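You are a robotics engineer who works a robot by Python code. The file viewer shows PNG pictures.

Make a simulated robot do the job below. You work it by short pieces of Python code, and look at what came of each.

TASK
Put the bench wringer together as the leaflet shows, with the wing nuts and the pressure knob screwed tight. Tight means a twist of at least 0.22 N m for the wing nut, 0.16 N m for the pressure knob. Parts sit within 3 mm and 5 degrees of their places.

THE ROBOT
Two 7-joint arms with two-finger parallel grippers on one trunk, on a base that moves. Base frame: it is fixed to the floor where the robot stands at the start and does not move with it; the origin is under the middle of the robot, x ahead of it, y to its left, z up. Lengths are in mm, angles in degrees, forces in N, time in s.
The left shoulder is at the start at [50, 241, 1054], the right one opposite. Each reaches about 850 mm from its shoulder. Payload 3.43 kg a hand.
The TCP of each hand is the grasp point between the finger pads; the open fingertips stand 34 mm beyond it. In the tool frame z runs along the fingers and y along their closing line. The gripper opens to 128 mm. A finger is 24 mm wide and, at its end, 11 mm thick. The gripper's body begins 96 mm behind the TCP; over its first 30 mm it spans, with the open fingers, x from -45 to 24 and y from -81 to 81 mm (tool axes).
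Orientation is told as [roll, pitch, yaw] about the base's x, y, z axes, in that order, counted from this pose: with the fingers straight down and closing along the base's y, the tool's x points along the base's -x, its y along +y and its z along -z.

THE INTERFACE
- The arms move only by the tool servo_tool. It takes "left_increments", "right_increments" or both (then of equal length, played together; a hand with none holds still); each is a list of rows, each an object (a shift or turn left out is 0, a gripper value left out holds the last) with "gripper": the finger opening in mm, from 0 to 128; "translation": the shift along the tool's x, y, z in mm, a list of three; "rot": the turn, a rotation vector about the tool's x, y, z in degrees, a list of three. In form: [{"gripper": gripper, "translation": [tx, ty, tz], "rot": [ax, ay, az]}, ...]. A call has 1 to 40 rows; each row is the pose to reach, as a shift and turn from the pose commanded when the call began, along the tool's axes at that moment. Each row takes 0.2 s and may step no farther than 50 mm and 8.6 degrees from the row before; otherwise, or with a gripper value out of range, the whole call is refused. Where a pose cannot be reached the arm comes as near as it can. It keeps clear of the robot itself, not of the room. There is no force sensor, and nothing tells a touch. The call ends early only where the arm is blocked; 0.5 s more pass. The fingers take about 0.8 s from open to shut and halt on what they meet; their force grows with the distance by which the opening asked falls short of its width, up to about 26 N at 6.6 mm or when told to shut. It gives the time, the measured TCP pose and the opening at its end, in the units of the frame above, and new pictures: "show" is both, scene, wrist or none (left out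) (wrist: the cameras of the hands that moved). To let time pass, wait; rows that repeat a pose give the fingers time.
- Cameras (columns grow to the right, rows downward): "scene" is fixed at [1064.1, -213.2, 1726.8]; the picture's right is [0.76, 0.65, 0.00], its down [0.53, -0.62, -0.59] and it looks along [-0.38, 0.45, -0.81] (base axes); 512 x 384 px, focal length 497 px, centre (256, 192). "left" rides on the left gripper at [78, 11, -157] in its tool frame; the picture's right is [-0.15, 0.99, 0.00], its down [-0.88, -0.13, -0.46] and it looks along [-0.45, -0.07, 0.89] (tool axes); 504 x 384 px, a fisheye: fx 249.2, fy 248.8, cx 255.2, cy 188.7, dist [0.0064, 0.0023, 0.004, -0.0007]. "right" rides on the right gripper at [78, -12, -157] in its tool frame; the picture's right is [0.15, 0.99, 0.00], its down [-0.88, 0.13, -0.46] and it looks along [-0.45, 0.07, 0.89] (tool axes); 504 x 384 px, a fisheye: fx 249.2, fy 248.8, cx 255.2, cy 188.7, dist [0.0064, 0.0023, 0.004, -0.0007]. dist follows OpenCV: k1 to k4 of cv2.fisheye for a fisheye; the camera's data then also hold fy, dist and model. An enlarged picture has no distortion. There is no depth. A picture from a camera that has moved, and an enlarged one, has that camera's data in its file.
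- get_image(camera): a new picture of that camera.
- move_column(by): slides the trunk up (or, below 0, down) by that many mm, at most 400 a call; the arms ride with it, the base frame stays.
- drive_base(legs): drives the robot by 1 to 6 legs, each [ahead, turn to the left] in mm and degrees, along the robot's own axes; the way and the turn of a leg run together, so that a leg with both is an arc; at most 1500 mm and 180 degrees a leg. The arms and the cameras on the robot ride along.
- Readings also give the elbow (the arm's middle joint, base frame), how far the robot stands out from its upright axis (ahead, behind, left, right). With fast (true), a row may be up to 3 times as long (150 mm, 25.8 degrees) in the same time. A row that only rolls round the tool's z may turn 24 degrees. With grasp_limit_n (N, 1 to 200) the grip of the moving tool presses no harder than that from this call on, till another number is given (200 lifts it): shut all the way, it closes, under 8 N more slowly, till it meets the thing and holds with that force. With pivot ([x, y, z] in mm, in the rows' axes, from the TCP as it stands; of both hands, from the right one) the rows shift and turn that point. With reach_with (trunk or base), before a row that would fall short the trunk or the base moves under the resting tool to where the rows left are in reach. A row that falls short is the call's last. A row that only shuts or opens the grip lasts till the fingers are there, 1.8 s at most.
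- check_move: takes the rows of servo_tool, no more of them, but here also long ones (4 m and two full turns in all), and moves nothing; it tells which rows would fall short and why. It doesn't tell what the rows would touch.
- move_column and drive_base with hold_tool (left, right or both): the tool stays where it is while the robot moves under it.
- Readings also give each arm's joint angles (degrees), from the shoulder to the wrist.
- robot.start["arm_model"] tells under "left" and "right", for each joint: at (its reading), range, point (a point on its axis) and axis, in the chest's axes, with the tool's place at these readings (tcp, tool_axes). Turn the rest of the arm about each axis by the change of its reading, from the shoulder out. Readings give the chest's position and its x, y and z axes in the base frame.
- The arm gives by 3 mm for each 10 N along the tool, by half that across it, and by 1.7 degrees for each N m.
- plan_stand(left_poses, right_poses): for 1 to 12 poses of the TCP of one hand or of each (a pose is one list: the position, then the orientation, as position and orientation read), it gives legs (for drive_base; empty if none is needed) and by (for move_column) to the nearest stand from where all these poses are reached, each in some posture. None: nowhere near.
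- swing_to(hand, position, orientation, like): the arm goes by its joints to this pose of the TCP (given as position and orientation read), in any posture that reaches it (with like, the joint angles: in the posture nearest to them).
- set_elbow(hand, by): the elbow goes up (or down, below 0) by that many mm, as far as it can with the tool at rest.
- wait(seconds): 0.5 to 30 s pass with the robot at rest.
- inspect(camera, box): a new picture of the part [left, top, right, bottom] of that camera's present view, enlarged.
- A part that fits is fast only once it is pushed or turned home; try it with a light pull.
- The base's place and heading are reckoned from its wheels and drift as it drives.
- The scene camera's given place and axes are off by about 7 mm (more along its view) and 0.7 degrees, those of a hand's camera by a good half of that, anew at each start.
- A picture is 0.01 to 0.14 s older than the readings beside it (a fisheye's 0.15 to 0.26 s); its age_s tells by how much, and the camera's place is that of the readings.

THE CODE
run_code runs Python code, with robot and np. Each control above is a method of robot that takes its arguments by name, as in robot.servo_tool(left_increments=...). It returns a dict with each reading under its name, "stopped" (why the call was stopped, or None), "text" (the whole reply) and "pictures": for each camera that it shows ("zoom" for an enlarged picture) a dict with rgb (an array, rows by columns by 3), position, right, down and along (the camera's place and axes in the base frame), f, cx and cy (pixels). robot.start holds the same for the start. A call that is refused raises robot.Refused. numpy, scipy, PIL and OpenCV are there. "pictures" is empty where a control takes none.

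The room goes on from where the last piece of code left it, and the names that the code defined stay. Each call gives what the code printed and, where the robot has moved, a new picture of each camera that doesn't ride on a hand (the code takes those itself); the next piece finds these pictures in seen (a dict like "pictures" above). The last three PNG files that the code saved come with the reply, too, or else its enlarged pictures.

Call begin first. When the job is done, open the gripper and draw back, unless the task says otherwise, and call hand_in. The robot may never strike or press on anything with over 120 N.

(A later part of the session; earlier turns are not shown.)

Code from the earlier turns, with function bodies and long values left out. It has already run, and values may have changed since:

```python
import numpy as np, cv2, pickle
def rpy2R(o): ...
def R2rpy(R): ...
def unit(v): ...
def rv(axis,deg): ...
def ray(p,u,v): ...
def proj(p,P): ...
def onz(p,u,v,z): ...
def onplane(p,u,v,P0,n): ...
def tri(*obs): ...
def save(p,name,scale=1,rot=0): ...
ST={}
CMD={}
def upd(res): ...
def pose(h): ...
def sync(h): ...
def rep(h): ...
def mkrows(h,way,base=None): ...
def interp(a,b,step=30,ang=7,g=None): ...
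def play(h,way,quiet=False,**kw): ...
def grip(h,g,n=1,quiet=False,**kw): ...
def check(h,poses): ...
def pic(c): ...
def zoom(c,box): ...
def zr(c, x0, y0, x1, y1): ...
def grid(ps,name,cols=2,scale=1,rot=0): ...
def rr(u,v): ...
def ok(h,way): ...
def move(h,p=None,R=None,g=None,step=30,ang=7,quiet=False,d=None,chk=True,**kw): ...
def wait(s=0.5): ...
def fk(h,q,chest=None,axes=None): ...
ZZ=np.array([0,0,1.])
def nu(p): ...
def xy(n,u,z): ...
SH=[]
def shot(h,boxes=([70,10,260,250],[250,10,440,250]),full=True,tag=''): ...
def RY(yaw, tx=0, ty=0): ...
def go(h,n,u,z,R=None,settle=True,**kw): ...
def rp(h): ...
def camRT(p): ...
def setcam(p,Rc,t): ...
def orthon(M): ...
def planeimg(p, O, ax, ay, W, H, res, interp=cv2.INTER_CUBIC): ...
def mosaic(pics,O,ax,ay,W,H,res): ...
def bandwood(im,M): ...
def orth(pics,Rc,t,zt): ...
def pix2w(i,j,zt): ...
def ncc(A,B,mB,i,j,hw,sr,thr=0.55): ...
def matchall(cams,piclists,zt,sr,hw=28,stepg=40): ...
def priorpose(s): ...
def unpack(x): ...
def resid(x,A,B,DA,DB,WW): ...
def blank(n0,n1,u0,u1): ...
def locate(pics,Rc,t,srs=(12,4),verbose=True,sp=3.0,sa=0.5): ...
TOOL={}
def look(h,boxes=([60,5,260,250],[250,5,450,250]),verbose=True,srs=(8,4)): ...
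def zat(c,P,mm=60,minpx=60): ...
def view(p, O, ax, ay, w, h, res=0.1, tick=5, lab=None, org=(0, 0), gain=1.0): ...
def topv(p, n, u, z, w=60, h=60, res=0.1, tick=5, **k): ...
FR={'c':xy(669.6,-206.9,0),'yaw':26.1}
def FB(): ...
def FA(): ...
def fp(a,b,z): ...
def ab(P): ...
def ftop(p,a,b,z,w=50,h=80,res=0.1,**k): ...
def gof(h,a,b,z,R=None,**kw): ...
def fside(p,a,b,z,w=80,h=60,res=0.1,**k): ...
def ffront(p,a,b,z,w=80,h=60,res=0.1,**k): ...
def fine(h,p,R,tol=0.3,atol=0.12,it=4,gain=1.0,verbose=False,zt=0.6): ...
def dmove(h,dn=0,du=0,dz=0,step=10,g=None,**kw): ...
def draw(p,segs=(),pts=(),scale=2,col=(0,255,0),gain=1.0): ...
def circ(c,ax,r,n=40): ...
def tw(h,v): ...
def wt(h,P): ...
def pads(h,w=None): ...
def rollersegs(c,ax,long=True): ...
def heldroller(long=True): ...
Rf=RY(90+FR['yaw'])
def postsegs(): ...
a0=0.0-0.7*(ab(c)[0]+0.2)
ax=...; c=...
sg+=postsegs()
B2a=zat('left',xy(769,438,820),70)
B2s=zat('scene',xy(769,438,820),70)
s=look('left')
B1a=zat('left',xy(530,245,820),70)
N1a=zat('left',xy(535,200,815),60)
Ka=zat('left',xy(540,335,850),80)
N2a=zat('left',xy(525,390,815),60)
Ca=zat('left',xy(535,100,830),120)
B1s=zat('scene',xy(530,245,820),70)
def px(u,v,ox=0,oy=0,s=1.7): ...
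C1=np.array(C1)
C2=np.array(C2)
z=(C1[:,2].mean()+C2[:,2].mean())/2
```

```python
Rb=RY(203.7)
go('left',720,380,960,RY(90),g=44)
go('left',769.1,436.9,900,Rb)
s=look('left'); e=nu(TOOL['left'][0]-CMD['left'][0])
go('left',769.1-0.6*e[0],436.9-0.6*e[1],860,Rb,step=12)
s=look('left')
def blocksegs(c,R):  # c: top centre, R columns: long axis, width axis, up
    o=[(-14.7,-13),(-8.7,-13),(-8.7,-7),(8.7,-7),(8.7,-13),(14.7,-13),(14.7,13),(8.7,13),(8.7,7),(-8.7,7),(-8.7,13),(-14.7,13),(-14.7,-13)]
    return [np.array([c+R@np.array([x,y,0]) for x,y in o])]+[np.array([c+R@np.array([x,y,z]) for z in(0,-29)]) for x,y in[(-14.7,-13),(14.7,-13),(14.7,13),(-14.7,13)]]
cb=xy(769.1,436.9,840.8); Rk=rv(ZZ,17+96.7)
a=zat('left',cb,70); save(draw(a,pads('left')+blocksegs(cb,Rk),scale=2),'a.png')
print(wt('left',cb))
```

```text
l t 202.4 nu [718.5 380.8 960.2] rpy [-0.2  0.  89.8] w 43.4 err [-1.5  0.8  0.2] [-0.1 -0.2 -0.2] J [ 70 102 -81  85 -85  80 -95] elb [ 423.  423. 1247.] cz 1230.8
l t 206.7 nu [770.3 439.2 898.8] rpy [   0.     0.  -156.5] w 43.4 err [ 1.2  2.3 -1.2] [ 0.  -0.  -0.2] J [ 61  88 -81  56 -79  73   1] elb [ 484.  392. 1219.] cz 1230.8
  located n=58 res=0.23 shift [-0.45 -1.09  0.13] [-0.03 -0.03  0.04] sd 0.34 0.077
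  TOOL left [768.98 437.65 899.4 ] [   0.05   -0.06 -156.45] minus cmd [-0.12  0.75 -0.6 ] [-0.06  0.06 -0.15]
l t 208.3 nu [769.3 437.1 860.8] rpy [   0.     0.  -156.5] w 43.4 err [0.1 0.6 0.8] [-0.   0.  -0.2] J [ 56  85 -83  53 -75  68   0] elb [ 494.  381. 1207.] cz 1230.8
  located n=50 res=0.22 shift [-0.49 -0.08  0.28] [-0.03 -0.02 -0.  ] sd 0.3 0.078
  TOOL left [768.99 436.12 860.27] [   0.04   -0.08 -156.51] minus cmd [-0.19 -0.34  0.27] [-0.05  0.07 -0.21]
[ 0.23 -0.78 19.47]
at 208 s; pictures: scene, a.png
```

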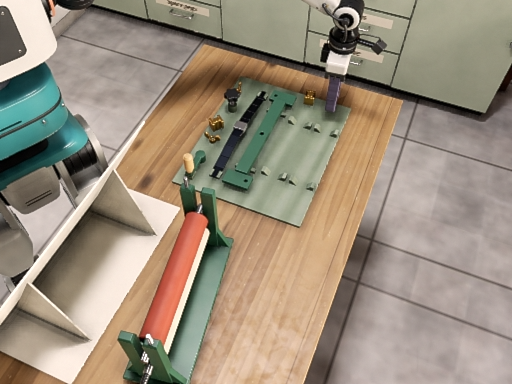

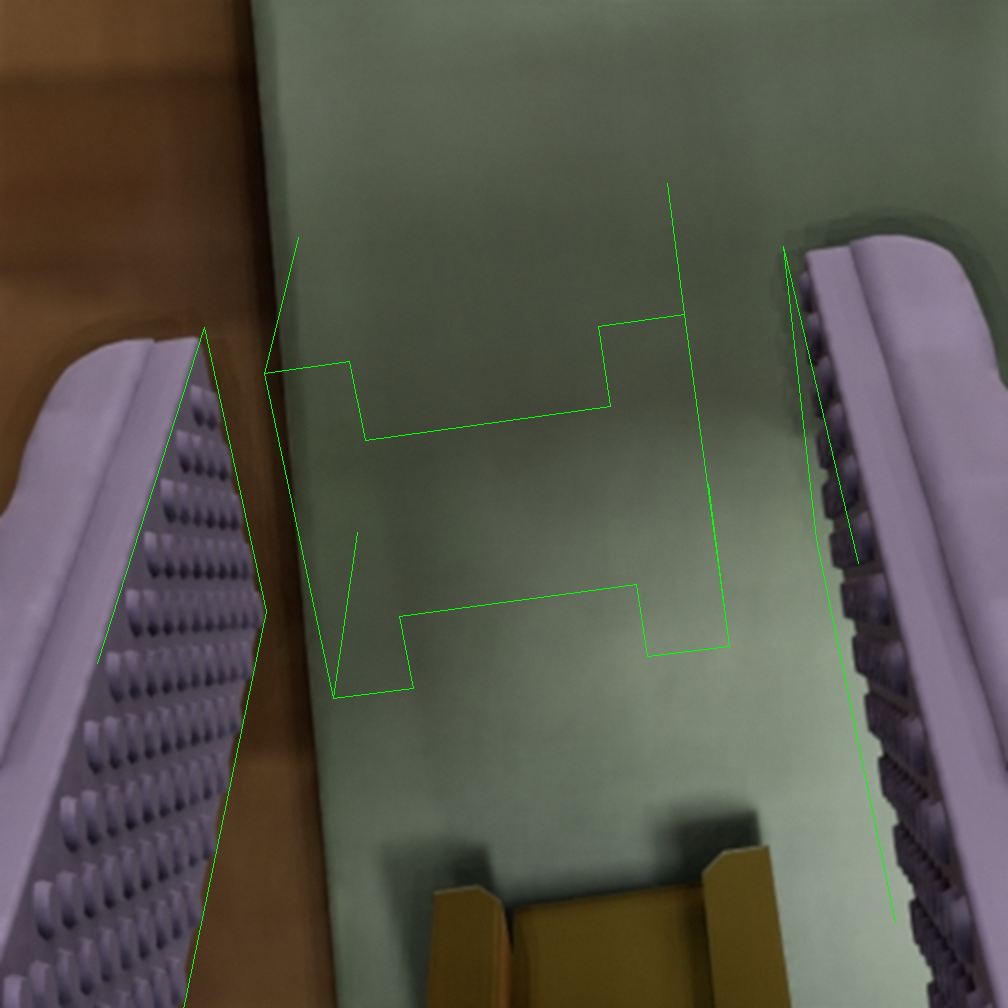

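```python
grid([SH[-2]['full'],SH[-1]['full']],'a.png',2,1.9,180)
b=zat('scene',xy(745,437,820),140); save(b,'b.png',2)
print(ST['text'])
```

```text
clock: 208.3
left_position: [607.9, 642.9, 860.8]
left_orientation: [0.0, 0.0, -156.5]
left_gripper_width: 43.4
left_joint angles: [56.5, 85.2, -83.3, 52.6, -75.2, 67.5, -0.4]
left_elbow: [361.3, 509.3, 1207.2]
right_position: [401.7, -321.4, 1260.4]
right_orientation: [0.1, 0.1, -1.7]
right_gripper_width: 128.1
right_joint angles: [158.1, 55.8, -116.1, 114.0, -44.0, 105.7, -134.2]
right_elbow: [188.8, -510.0, 1402.7]
trunk travel left (down, up): [-401.0, 0.0]
robot x, y, heading: [160.5, -9.2, -12.0]
stands out: [397.0, 280.0, 794.0, 557.0]
chest position: [160.9, -6.8, 1230.8]
chest axes: [[0.9788, -0.2048, 0.0], [0.2048, 0.9788, 0.0], [0.0, 0.0, 1.0]]
at 208 s; pictures: a.png, b.png
```

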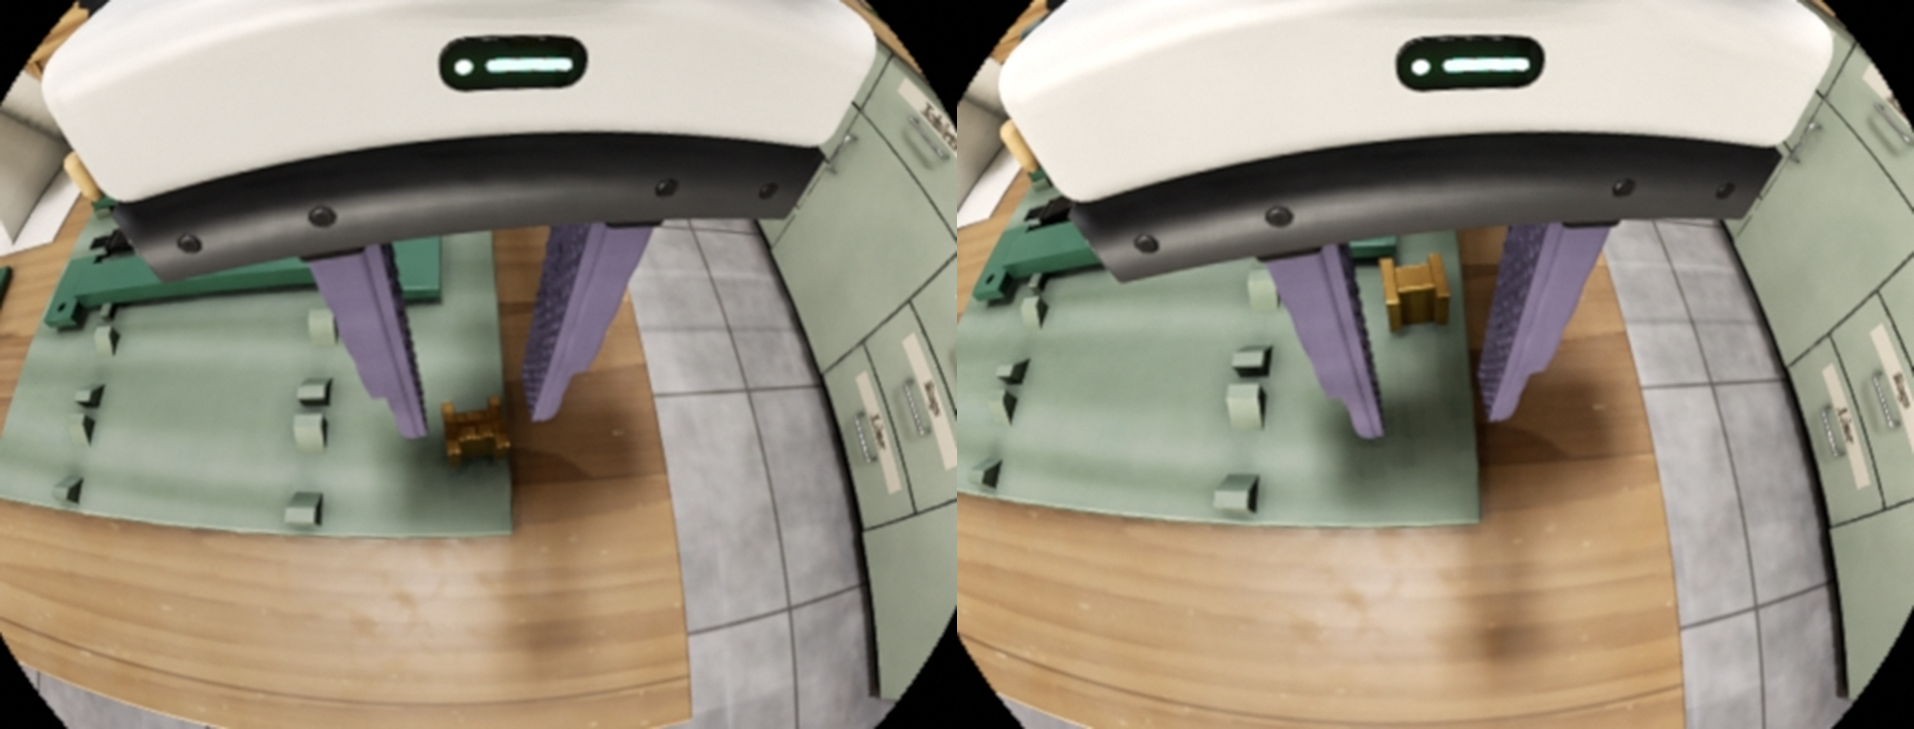

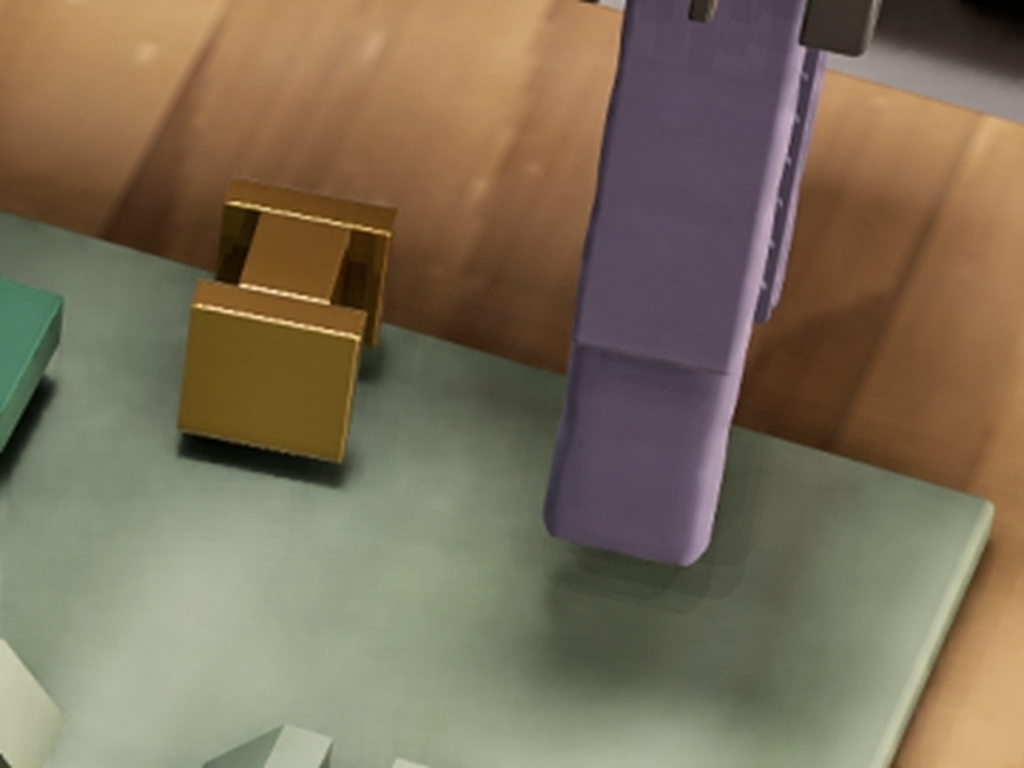

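```python
go('left',769,437,920,Rb,step=15)
go('left',680,430,920,Rb)
s=look('left'); B2a=zat('left',xy(708,433,835),60); B2s=b
grid([topv(B2a,708,433,840.8,60,60,0.08),topv(B2s,708,433,840.8,60,60,0.08)],'a.png',2)
save(s['full'],'l.png',2,180)
```

```text
l t 210.4 nu [769.4 437.9 920.3] rpy [   0.     0.  -156.5] w 43.4 err [0.4 0.9 0.3] [-0.   0.  -0.2] J [ 62  90 -78  58 -81  76   2] elb [ 484.  396. 1222.] cz 1230.8
l t 212.0 nu [681.9 430.3 919.8] rpy [   0.    -0.1 -156.5] w 43.4 err [ 1.9  0.3 -0.2] [-0.   0.1 -0.2] J [ 57 108 -84  84 -77  66  10] elb [ 408.  429. 1271.] cz 1230.8
  located n=23 res=0.15 shift [-0.76 -0.5   0.34] [0.01 0.02 0.01] sd 0.23 0.044
  TOOL left [681.16 430.4  920.3 ] [   0.02   -0.13 -156.46] minus cmd [1.16 0.4  0.3 ] [-0.03  0.13 -0.16]
at 212 s; pictures: scene, a.png, l.png
```

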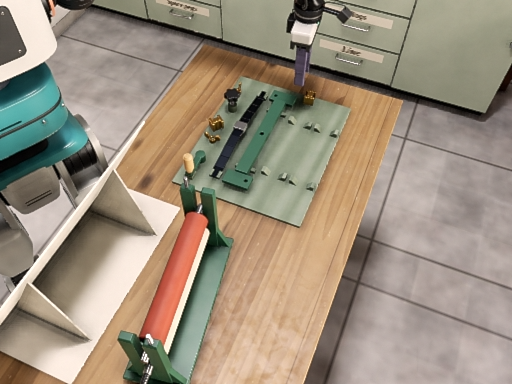

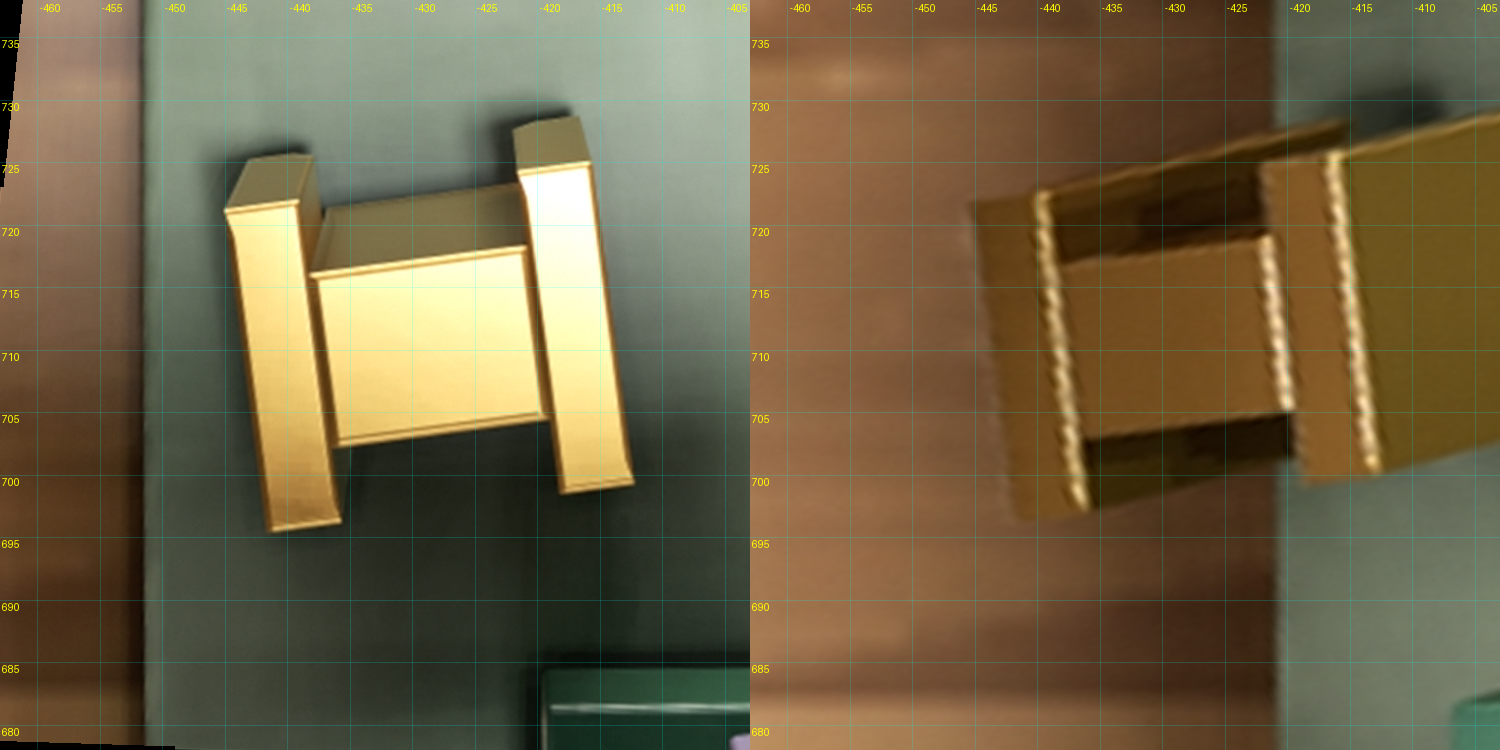

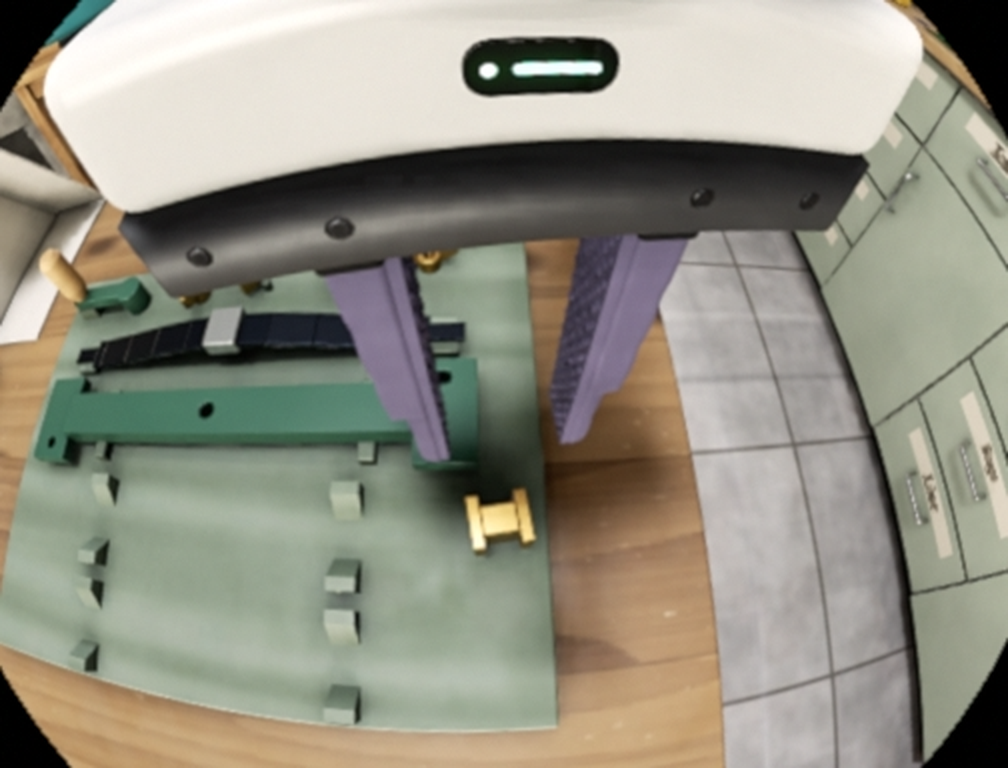

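```python
Rb=RY(204.6); cb=xy(710.4,428.7,840.8); Rk=rv(ZZ,17+97.6)
go('left',710.2,428.5,890,Rb)
go('left',710.2,428.5,860,Rb,step=12)
s=look('left')
a=zat('left',cb,70); save(draw(a,pads('left')+blocksegs(cb,Rk),scale=2),'a.png')
print(wt('left',cb))
```

```text
l t 213.3 nu [711.5 430.4 888.8] rpy [   0.1   -0.1 -155.6] w 43.4 err [ 1.3  1.9 -1.2] [-0.1  0.1 -0.2] J [ 56 100 -84  75 -76  64   8] elb [ 439.  417. 1252.] cz 1230.8
l t 214.8 nu [710.  429.7 858.2] rpy [   0.1   -0.1 -155.6] w 43.4 err [-0.2  1.2 -1.8] [-0.1  0.1 -0.2] J [ 54  97 -88  73 -74  60   8] elb [ 449.  414. 1242.] cz 1230.8
  located n=23 res=0.17 shift [ 0.01 -0.1   0.85] [-0.03 -0.01  0.01] sd 0.23 0.055
  TOOL left [710.49 429.73 859.8 ] [   0.1    -0.06 -155.58] minus cmd [ 0.29  1.23 -0.2 ] [-0.11  0.05 -0.18]
[-0.2   0.97 19.  ]
at 215 s; pictures: scene, a.png
```

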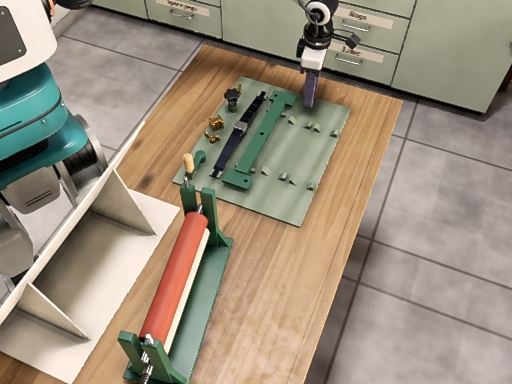

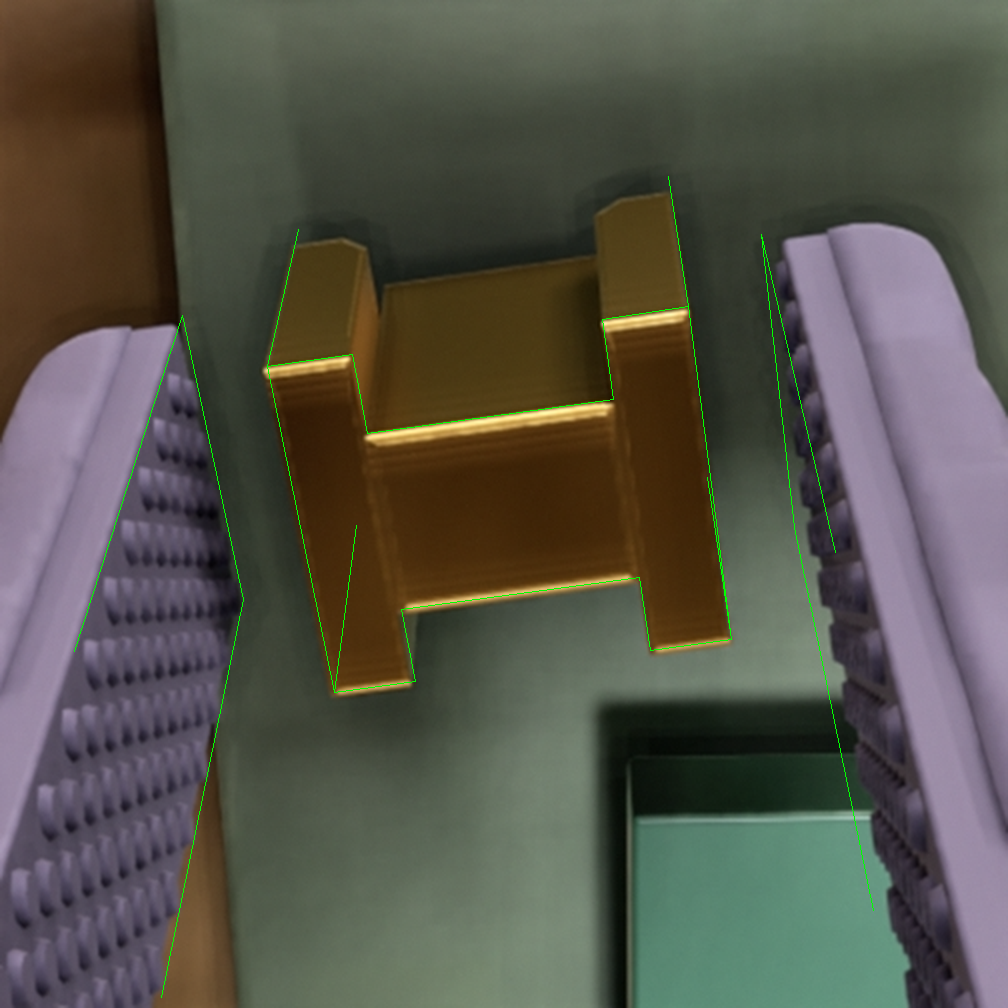

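```python
BL=dict(c=wt('left',cb)); BL['c'][1]=0.2
grip('left',0); wait(0.5)
dmove('left',dz=40,step=10)
go('left',710,400,1110,Rb,step=25)
Rp=RY(FR['yaw']+180)
go('left',690,60,1110,Rp)
gof('left',-145,0,1100,Rp)
gof('left',-145,0,1075,Rp,step=8)
s=look('left')
def heldblock():
    c=tw('left',BL['c']); R=TOOL['left'][1]; Rk=np.stack([R[:,1],R[:,0],-R[:,2]],1); return c,Rk,blocksegs(c,Rk)
c,Rk,sg=heldblock(); print(ab(c))
a=zat('left',c-[0,0,20],70); b=zat('scene',c-[0,0,30],100)
grid([draw(a,sg+postsegs(),scale=1.9),draw(b,sg+postsegs(),scale=1.9)],'a.png')
```

```text
left t 215.9 pos [553.4 618.5 858.2] rpy [   0.1   -0.1 -155.6] w 29.0 err [-0.5  1.1 -1.8] [-0.1  0.  -0.2] J [53.8, 97.2, -87.5, 72.9, -74.2, 59.8, 7.7] chest z 1230.8 
l t 218.3 nu [710.3 428.8 900.3] rpy [   0.1   -0.1 -155.6] w 29.0 err [0.1 0.3 0.3] [-0.1  0.1 -0.2] J [ 57 101 -83  76 -77  67   9] elb [ 434.  421. 1253.] cz 1226.5
l t 221.0 nu [ 708.2  401.9 1109.9] rpy [   0.1   -0.1 -155.6] w 29.0 err [-1.8  1.9 -0.1] [-0.1  0.1 -0.2] J [ 66 103 -52  80 -87 105  16] elb [ 419.  424. 1270.] cz 1233.7
l t 224.4 nu [ 691.1   62.4 1109.8] rpy [   0.2   -0.1 -153.4] w 29.0 err [ 1.1  2.4 -0.2] [-0.2  0.1  0.2] J [ 82  66 -58 105 -86 114  78] elb [ 573.  307. 1219.] cz 1228.6
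l t 226.3 nu [ 644.7  -57.8 1098.9] rpy [   0.1   -0.1 -153.5] w 29.0 err [-0.7  1.  -1.1] [-0.1  0.1  0.1] J [ 98  50 -80 106 -80 104  96] elb [ 608.  229. 1262.] cz 1228.4
l t 227.9 nu [ 646.2  -58.8 1073.8] rpy [   0.1   -0.1 -153.5] w 29.0 err [ 0.9  0.  -1.2] [-0.1  0.1  0.1] J [ 95  51 -81 108 -83 101  96] elb [ 609.  234. 1248.] cz 1228.4
  located n=711 res=0.23 shift [0.07 0.37 0.92] [ 0.03 -0.   -0.04] sd 0.03 0.003
  TOOL left [ 645.3   -58.39 1074.06] [  -0.01   -0.11 -153.51] minus cmd [-0.06  0.43 -0.94] [-0.01  0.11  0.09]
[-145.23   -0.23 1055.06]
at 228 s; pictures: scene, a.png
```

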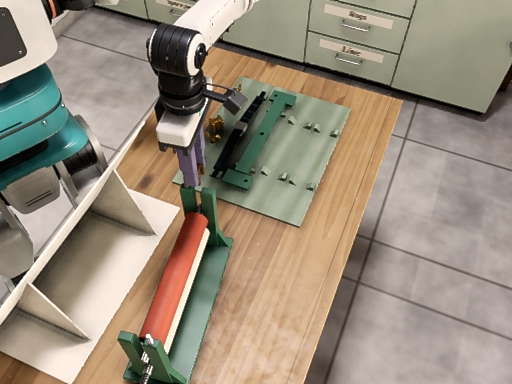

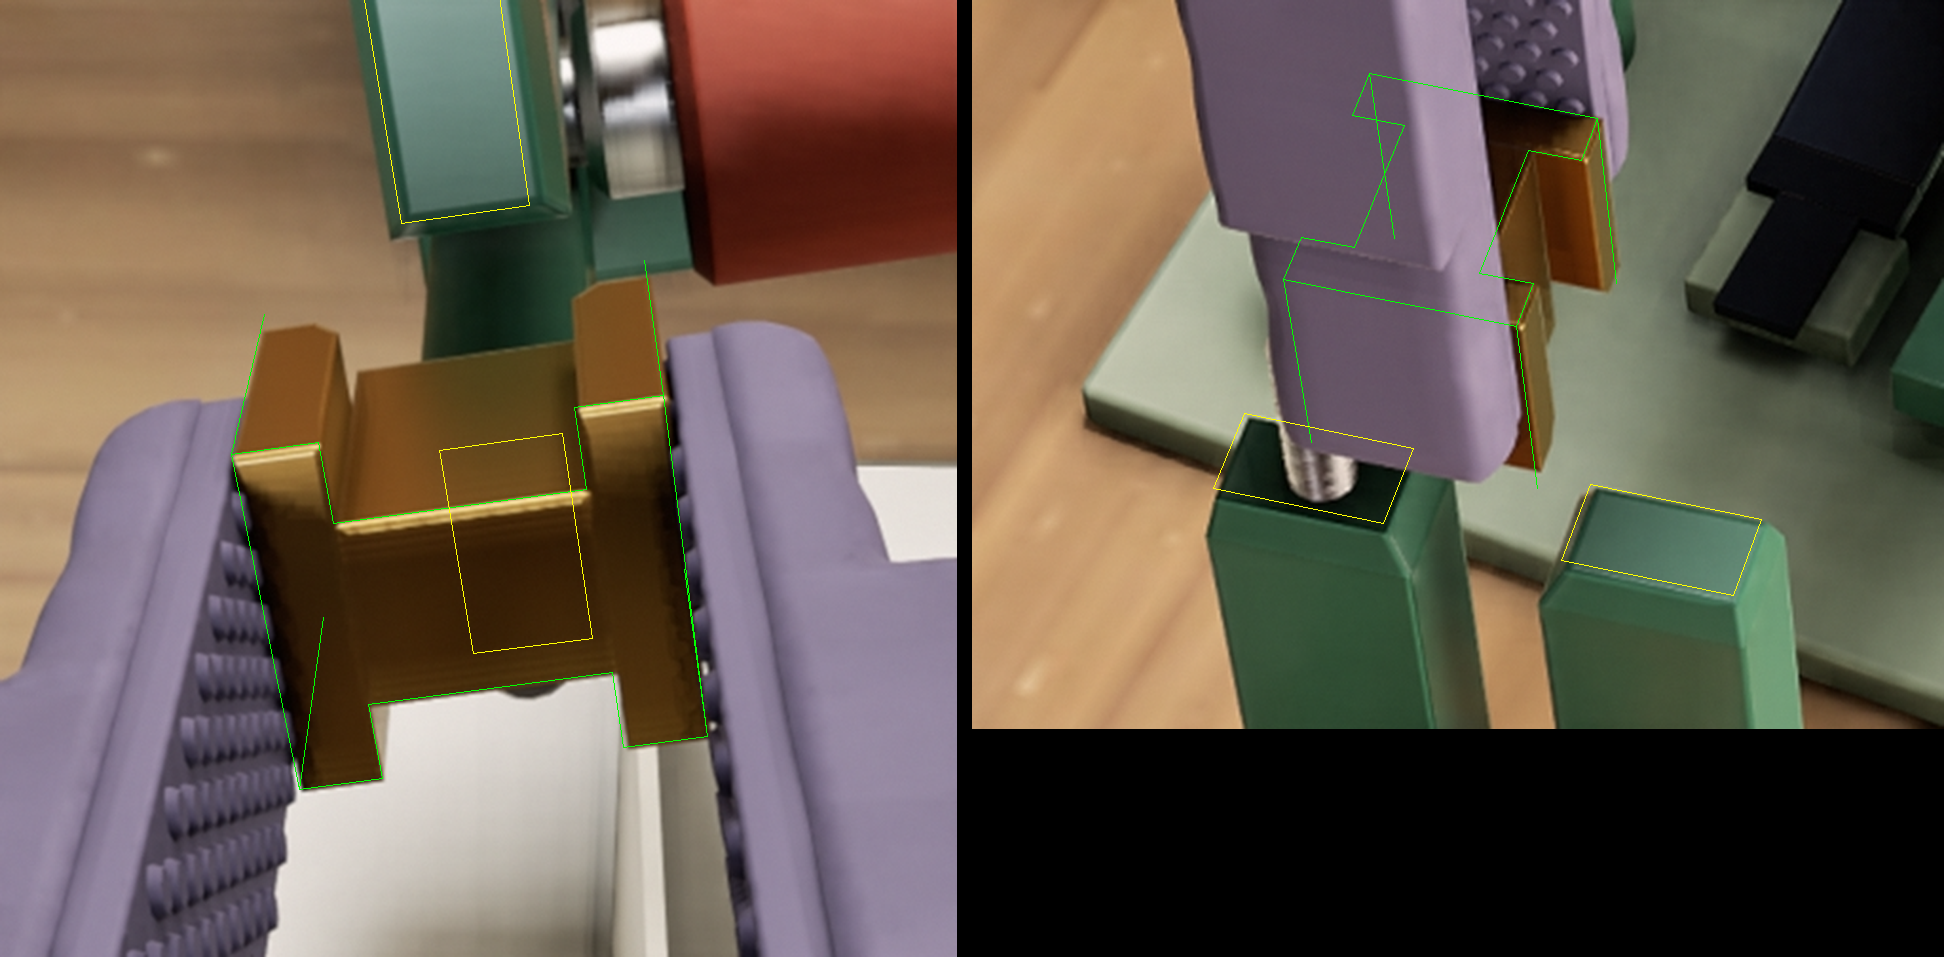

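```python
gof('left',-145,0.1,1040,Rp,step=4)
s=look('left'); c,Rk,sg=heldblock(); print(ab(c))
if abs(TOOL['left'][0][2]-1040)<1.8:
    gof('left',-145,0.1,1015,Rp,step=4)
    s=look('left'); c,Rk,sg=heldblock(); print(ab(c))
a=zat('left',c-[0,0,20],70); b=zat('scene',c-[0,0,20],100)
grid([draw(a,sg+postsegs(),scale=1.9),draw(b,sg+postsegs(),scale=1.9)],'a.png')
```

```text
l t 230.4 nu [ 646.2  -56.8 1040. ] rpy [   0.1   -0.1 -153.5] w 29.0 err [0.8 2.  0. ] [-0.1  0.1  0.1] J [ 91  52 -83 109 -86  98  96] elb [ 604.  236. 1239.] cz 1228.4
  located n=612 res=0.22 shift [ 0.16 -0.58  0.1 ] [ 0.03 -0.05  0.02] sd 0.03 0.003
  TOOL left [ 645.32  -57.83 1039.93] [  -0.    -0.1 -153.5] minus cmd [-0.14  0.97 -0.07] [-0.01  0.1   0.1 ]
[-145.78   -0.11 1020.93]
l t 232.8 nu [ 646.3  -58.1 1014.6] rpy [   0.2   -0.1 -153.6] w 29.0 err [ 0.8  0.7 -0.4] [-0.2  0.1  0. ] J [ 89  52 -85 110 -89  94  95] elb [ 605.  242. 1229.] cz 1229.1
  located n=495 res=0.21 shift [0.31 0.09 0.27] [ 0.04 -0.02 -0.01] sd 0.03 0.004
  TOOL left [ 646.08  -58.19 1015.12] [   0.13   -0.05 -153.55] minus cmd [0.62 0.62 0.12] [-0.14  0.03  0.05]
[-145.26    0.59  996.11]
at 233 s; pictures: scene, a.png
```

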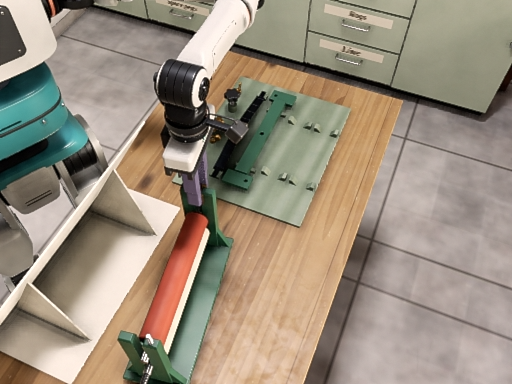

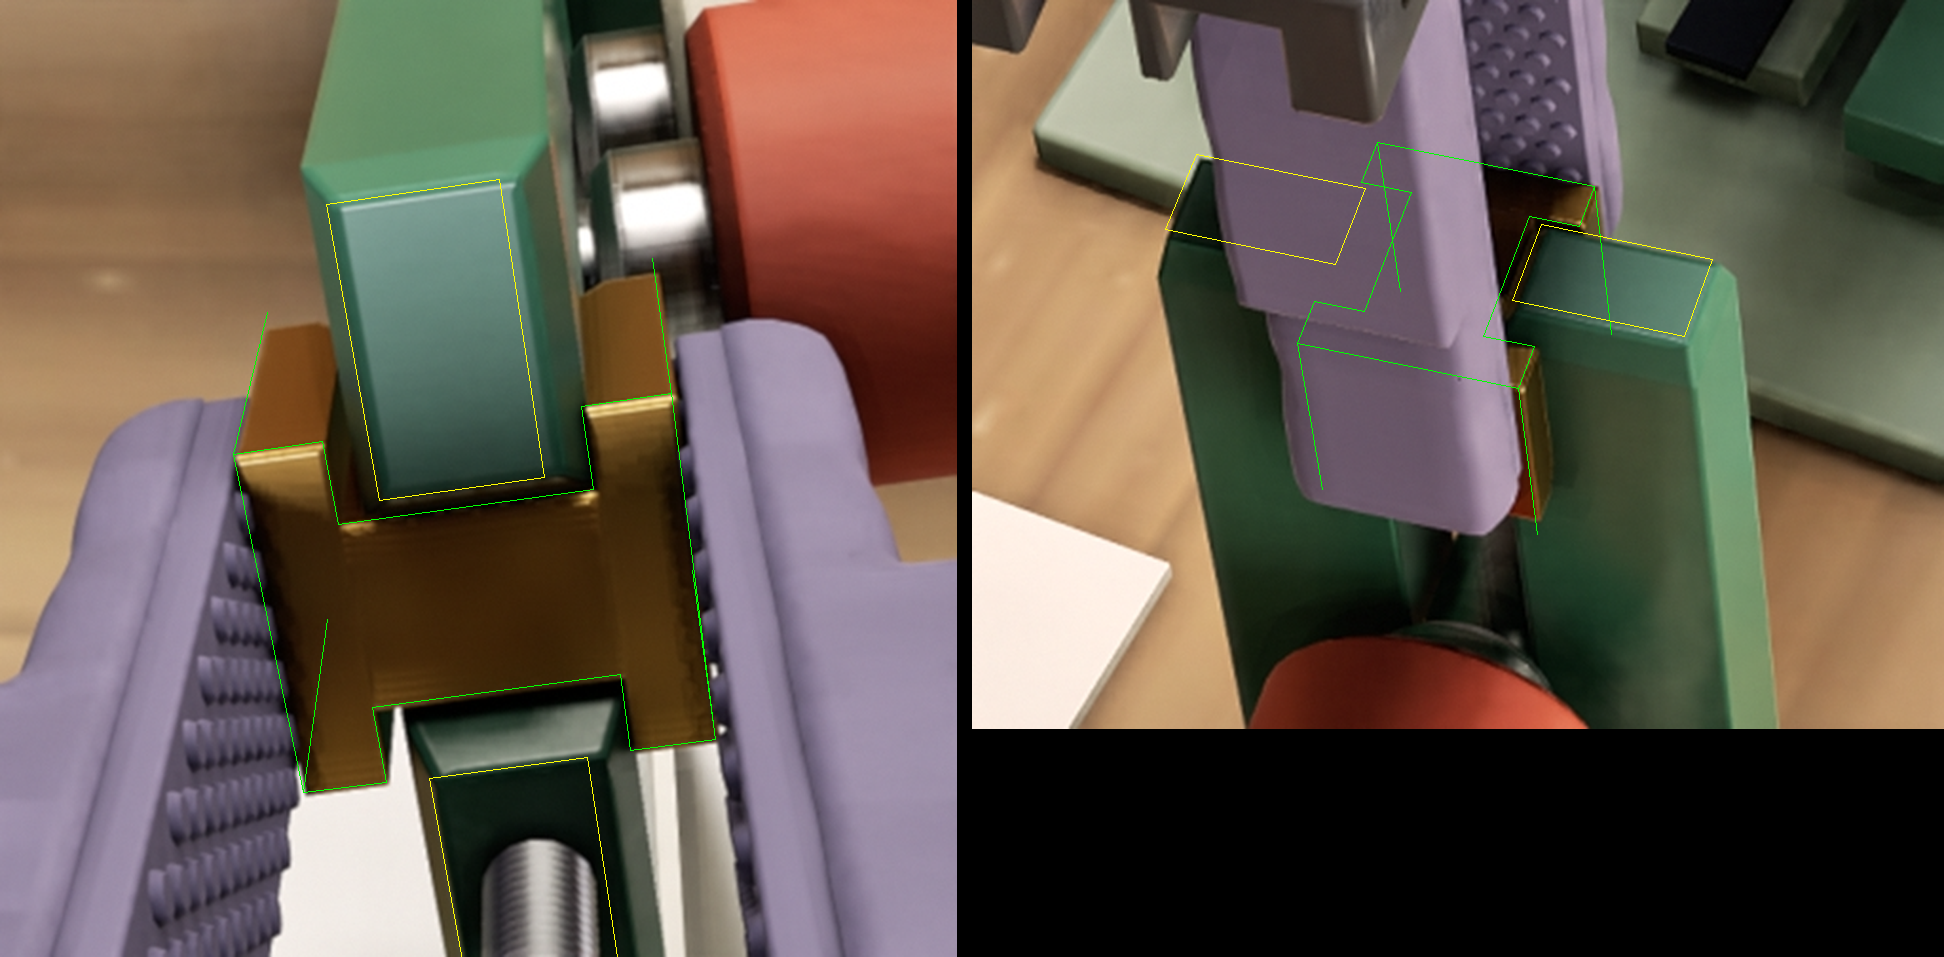

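```python
gof('left',-144.7,0.1,995,Rp,step=4)
gof('left',-144.7,0.1,989,Rp,step=2)
s=look('left'); c,Rk,sg=heldblock(); print(ab(c))
grip('left',40); wait(0.5)
gof('left',-145,0.1,1060,Rp,step=15)
s=look('left')
a=zat('left',fp(-145,0,970),70); b=zat('scene',fp(-145,0,970),100)
cb=fp(-145,0,c[2]); sg=blocksegs(cb,np.stack([FA(),FB(),ZZ],1))
grid([draw(a,sg+postsegs(),scale=1.9),draw(b,sg+postsegs(),scale=1.9)],'a.png')
```

```text
l t 234.8 nu [646.4 -59.9 993.7] rpy [   0.1   -0.1 -153.5] w 29.0 err [ 0.9 -0.8 -1.3] [-0.1  0.1  0.1] J [ 87  52 -86 110 -91  92  95] elb [ 605.  239. 1221.] cz 1229.1
l t 236.4 nu [646.5 -58.  989.1] rpy [   0.1   -0.1 -153.5] w 29.0 err [1.  1.1 0.1] [-0.1  0.1  0.1] J [ 86  52 -86 109 -92  91  95] elb [ 602.  238. 1217.] cz 1229.1
  located n=390 res=0.20 shift [ 0.28  0.32 -0.74] [ 0.07  0.02 -0.04] sd 0.03 0.004
  TOOL left [646.13 -58.35 988.91] [  -0.01   -0.11 -153.5 ] minus cmd [ 0.61  0.75 -0.09] [-0.01  0.11  0.1 ]
[-145.14    0.59  969.9 ]
left t 237.1 pos [635.3 133.6 989.1] rpy [   0.1   -0.1 -153.5] w 40.0 err [0.7 1.4 0.1] [-0.1  0.   0.1] J [86.1, 52.3, -86.3, 109.4, -91.9, 91.4, 95.3] chest z 1229.1 
l t 239.5 nu [ 644.   -58.  1060.3] rpy [   0.1   -0.1 -153.5] w 40.0 err [-1.5  0.8  0.3] [-0.1  0.1  0.1] J [ 93  52 -81 108 -85 100  96] elb [ 606.  236. 1244.] cz 1229.1
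  located n=669 res=0.22 shift [ 0.89  0.44 -0.25] [0.   0.02 0.01] sd 0.03 0.003
  TOOL left [ 645.19  -57.09 1060.38] [  -0.     -0.1  -153.49] minus cmd [-0.28  1.71  0.38] [-0.01  0.1   0.11]
at 239 s; pictures: scene, a.png
```

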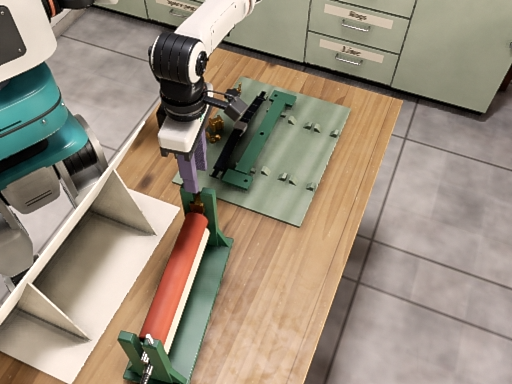

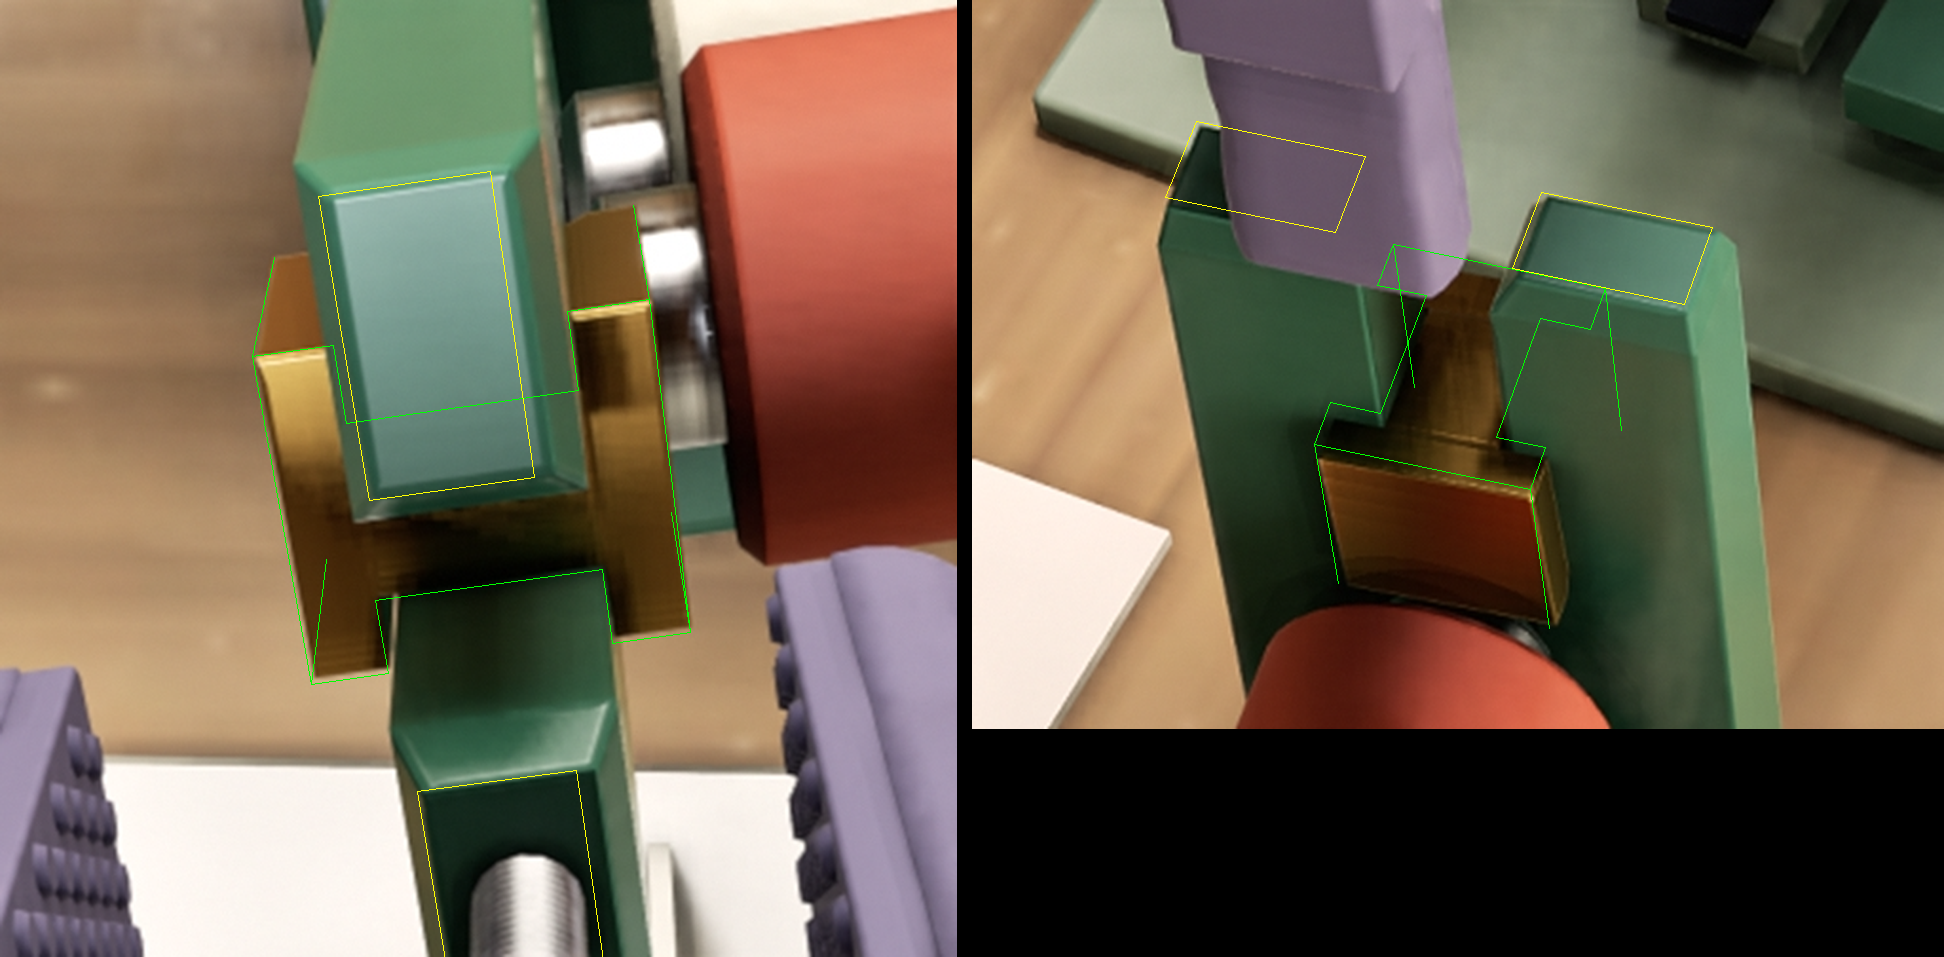

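```python
gof('left',-145,0.1,1130,Rp,step=25)
go('left',640,-40,1160,RY(60))
sync('right'); rp('right')
move('right',CMD['right'][0]+np.array([-20,-30,0]),RY(-80))
P=pic('right'); save(P,'r.png',2,180)
```

```text
l t 241.0 nu [ 644.1  -57.5 1129. ] rpy [   0.1   -0.1 -153.5] w 40.0 err [-1.3  1.3 -1. ] [-0.1  0.1  0.1] J [104  50 -83 104 -76 105  95] elb [ 601.  226. 1282.] cz 1229.5
l t 246.1 nu [ 639.2  -38.5 1159.8] rpy [-0.2  0.1 59.8] w 40.0 err [-0.8  1.5 -0.2] [-0.2 -0.1 -0.2] J [111  52 -86 105 -72 106 -53] elb [ 593.  245. 1307.] cz 1230.1
r t 246.1 nu [ 288.8 -424.6 1261.1] rpy [ 0.   0.2 -1.7] w 128.1 err [0. 0. 0.] [0. 0. 0.] J [ 158   56 -116  114  -44  106 -134] elb [  30. -543. 1401.] cz 1230.1
right t 248.9 pos [ 381.2 -351.3 1260.5] rpy [  0.1   0.2 -80.1] w 128.1 err [ 0.9  0.3 -0.6] [ 0.2 -0.1 -0.1] J [159.6, 62.7, -115.1, 115.4, -45.9, 111.1, -57.4] chest z 1228.7
at 249 s; pictures: scene, r.png
```

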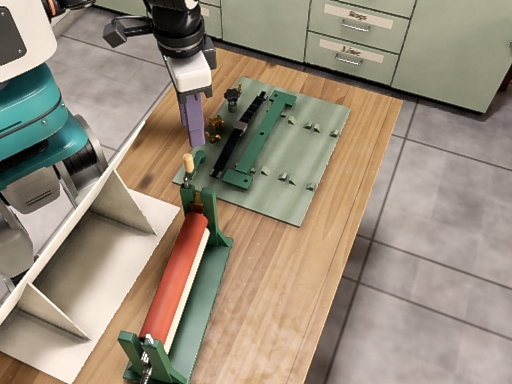

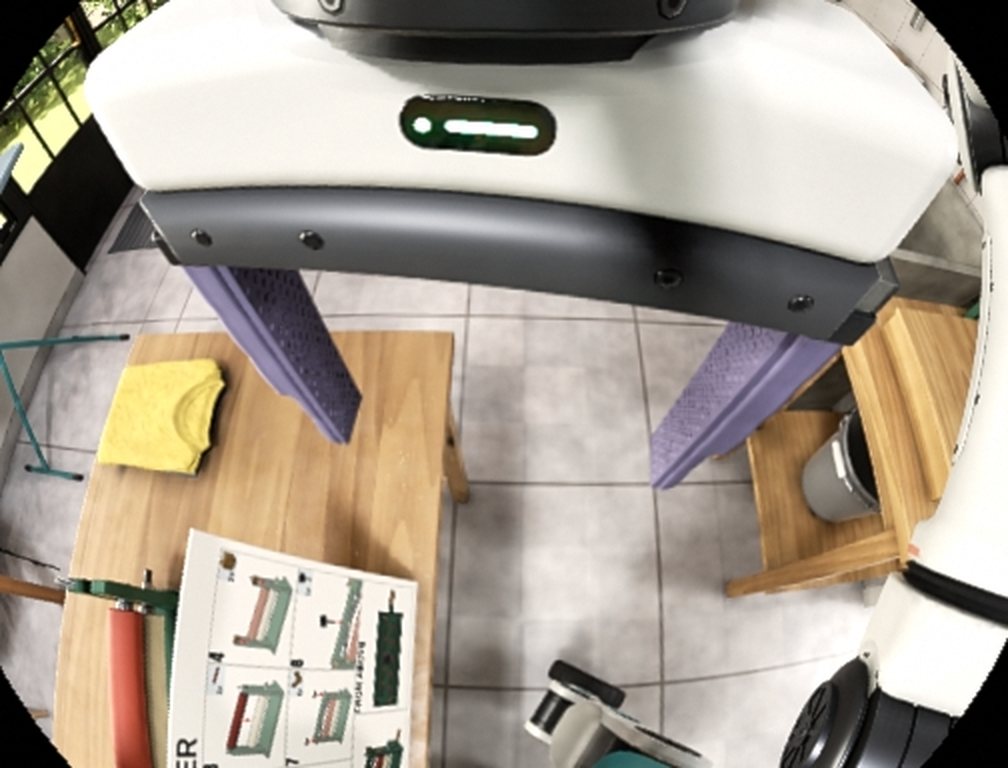

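```python
print('legs',nu(onz(P,*rr(727,595),0)),nu(onz(P,*rr(714,460),0)))
for z in (800,900): print(z,nu(onz(P,*rr(845,348),z)),nu(onz(P,*rr(890,310),z)),nu(onz(P,*rr(900,530),z)))
print('table legs',nu(onz(P,*rr(460,500),0)))
move('right',CMD['right'][0]+np.array([-40,-60,0]),RY(-150,0,25))
P3=pic('right'); save(P3,'r.png',2,180); rp('right')
```

```text
legs [-413.41 -424.88    0.  ] [-415.67 -852.91    0.  ]
800 [-338.71 -777.58  800.  ] [-504.16 -876.06  800.  ] [-361.07 -452.55  800.  ]
900 [-241.86 -711.4   900.  ] [-380.48 -793.91  900.  ] [-260.59 -439.08  900.  ]
table legs [ 378.51 -725.38    0.  ]
right t 251.7 pos [ 340.7 -411.7 1260.1] rpy [   0.2   25.  -150. ] w 128.1 err [ 0.4 -0.1 -1. ] [-0.2 -0.1 -0.1] J [137.7, 93.2, -77.0, 121.9, -52.2, 114.8, 4.3] chest z 1231.9 
r t 251.7 nu [ 205.4 -493.3 1260.1] rpy [   0.2   25.  -150. ] w 128.1 err [ 0.4 -0.2 -1. ] [-0.2 -0.  -0.1] J [138  93 -77 122 -52 115   4] elb [ -71. -561. 1238.] cz 1231.9
at 252 s; pictures: scene, r.png
```

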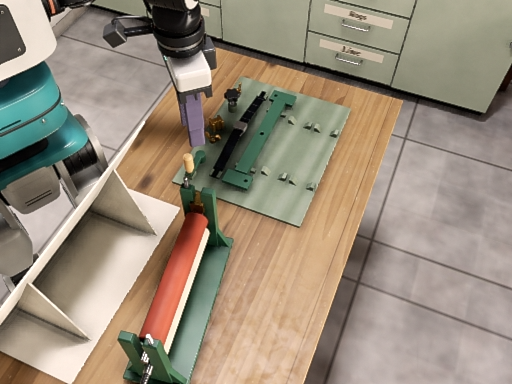

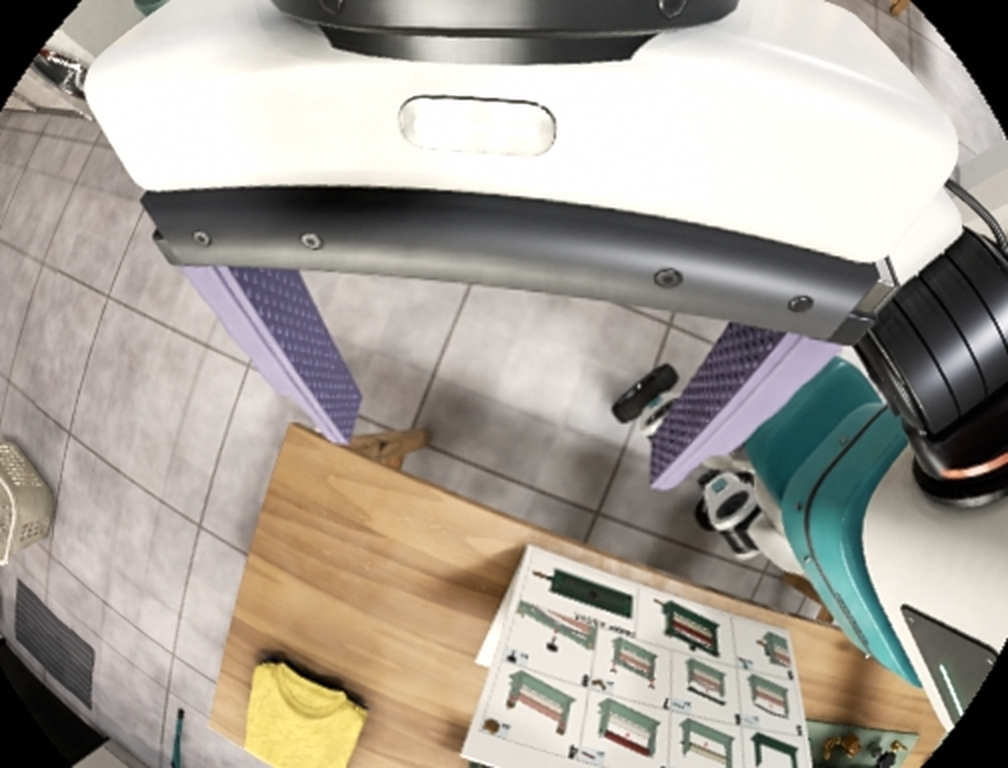

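```python
move('right',CMD['right'][0]+np.array([-60,-120,-20]),RY(-130,0,-30))
P3=pic('right'); save(P3,'r.png',2,180); rp('right')
```

```text
right t 256.4 pos [ 280.7 -532.5 1238.9] rpy [   0.2  -30.1 -130. ] w 128.1 err [ 0.4 -0.9 -2.2] [-0.2 -0.1  0.1] J [21.3, 136.5, -4.7, 118.6, -64.3, 107.7, -48.7] chest z 1227.8 
r t 256.4 nu [ 112.7 -591.3 1238.9] rpy [   0.2  -30.1 -130. ] w 128.1 err [ 0.1 -1.  -2.2] [-0.2 -0.   0.1] J [ 21 136  -5 119 -64 108 -49] elb [ -76. -447. 1444.] cz 1227.8
at 256 s; pictures: scene, r.png
```

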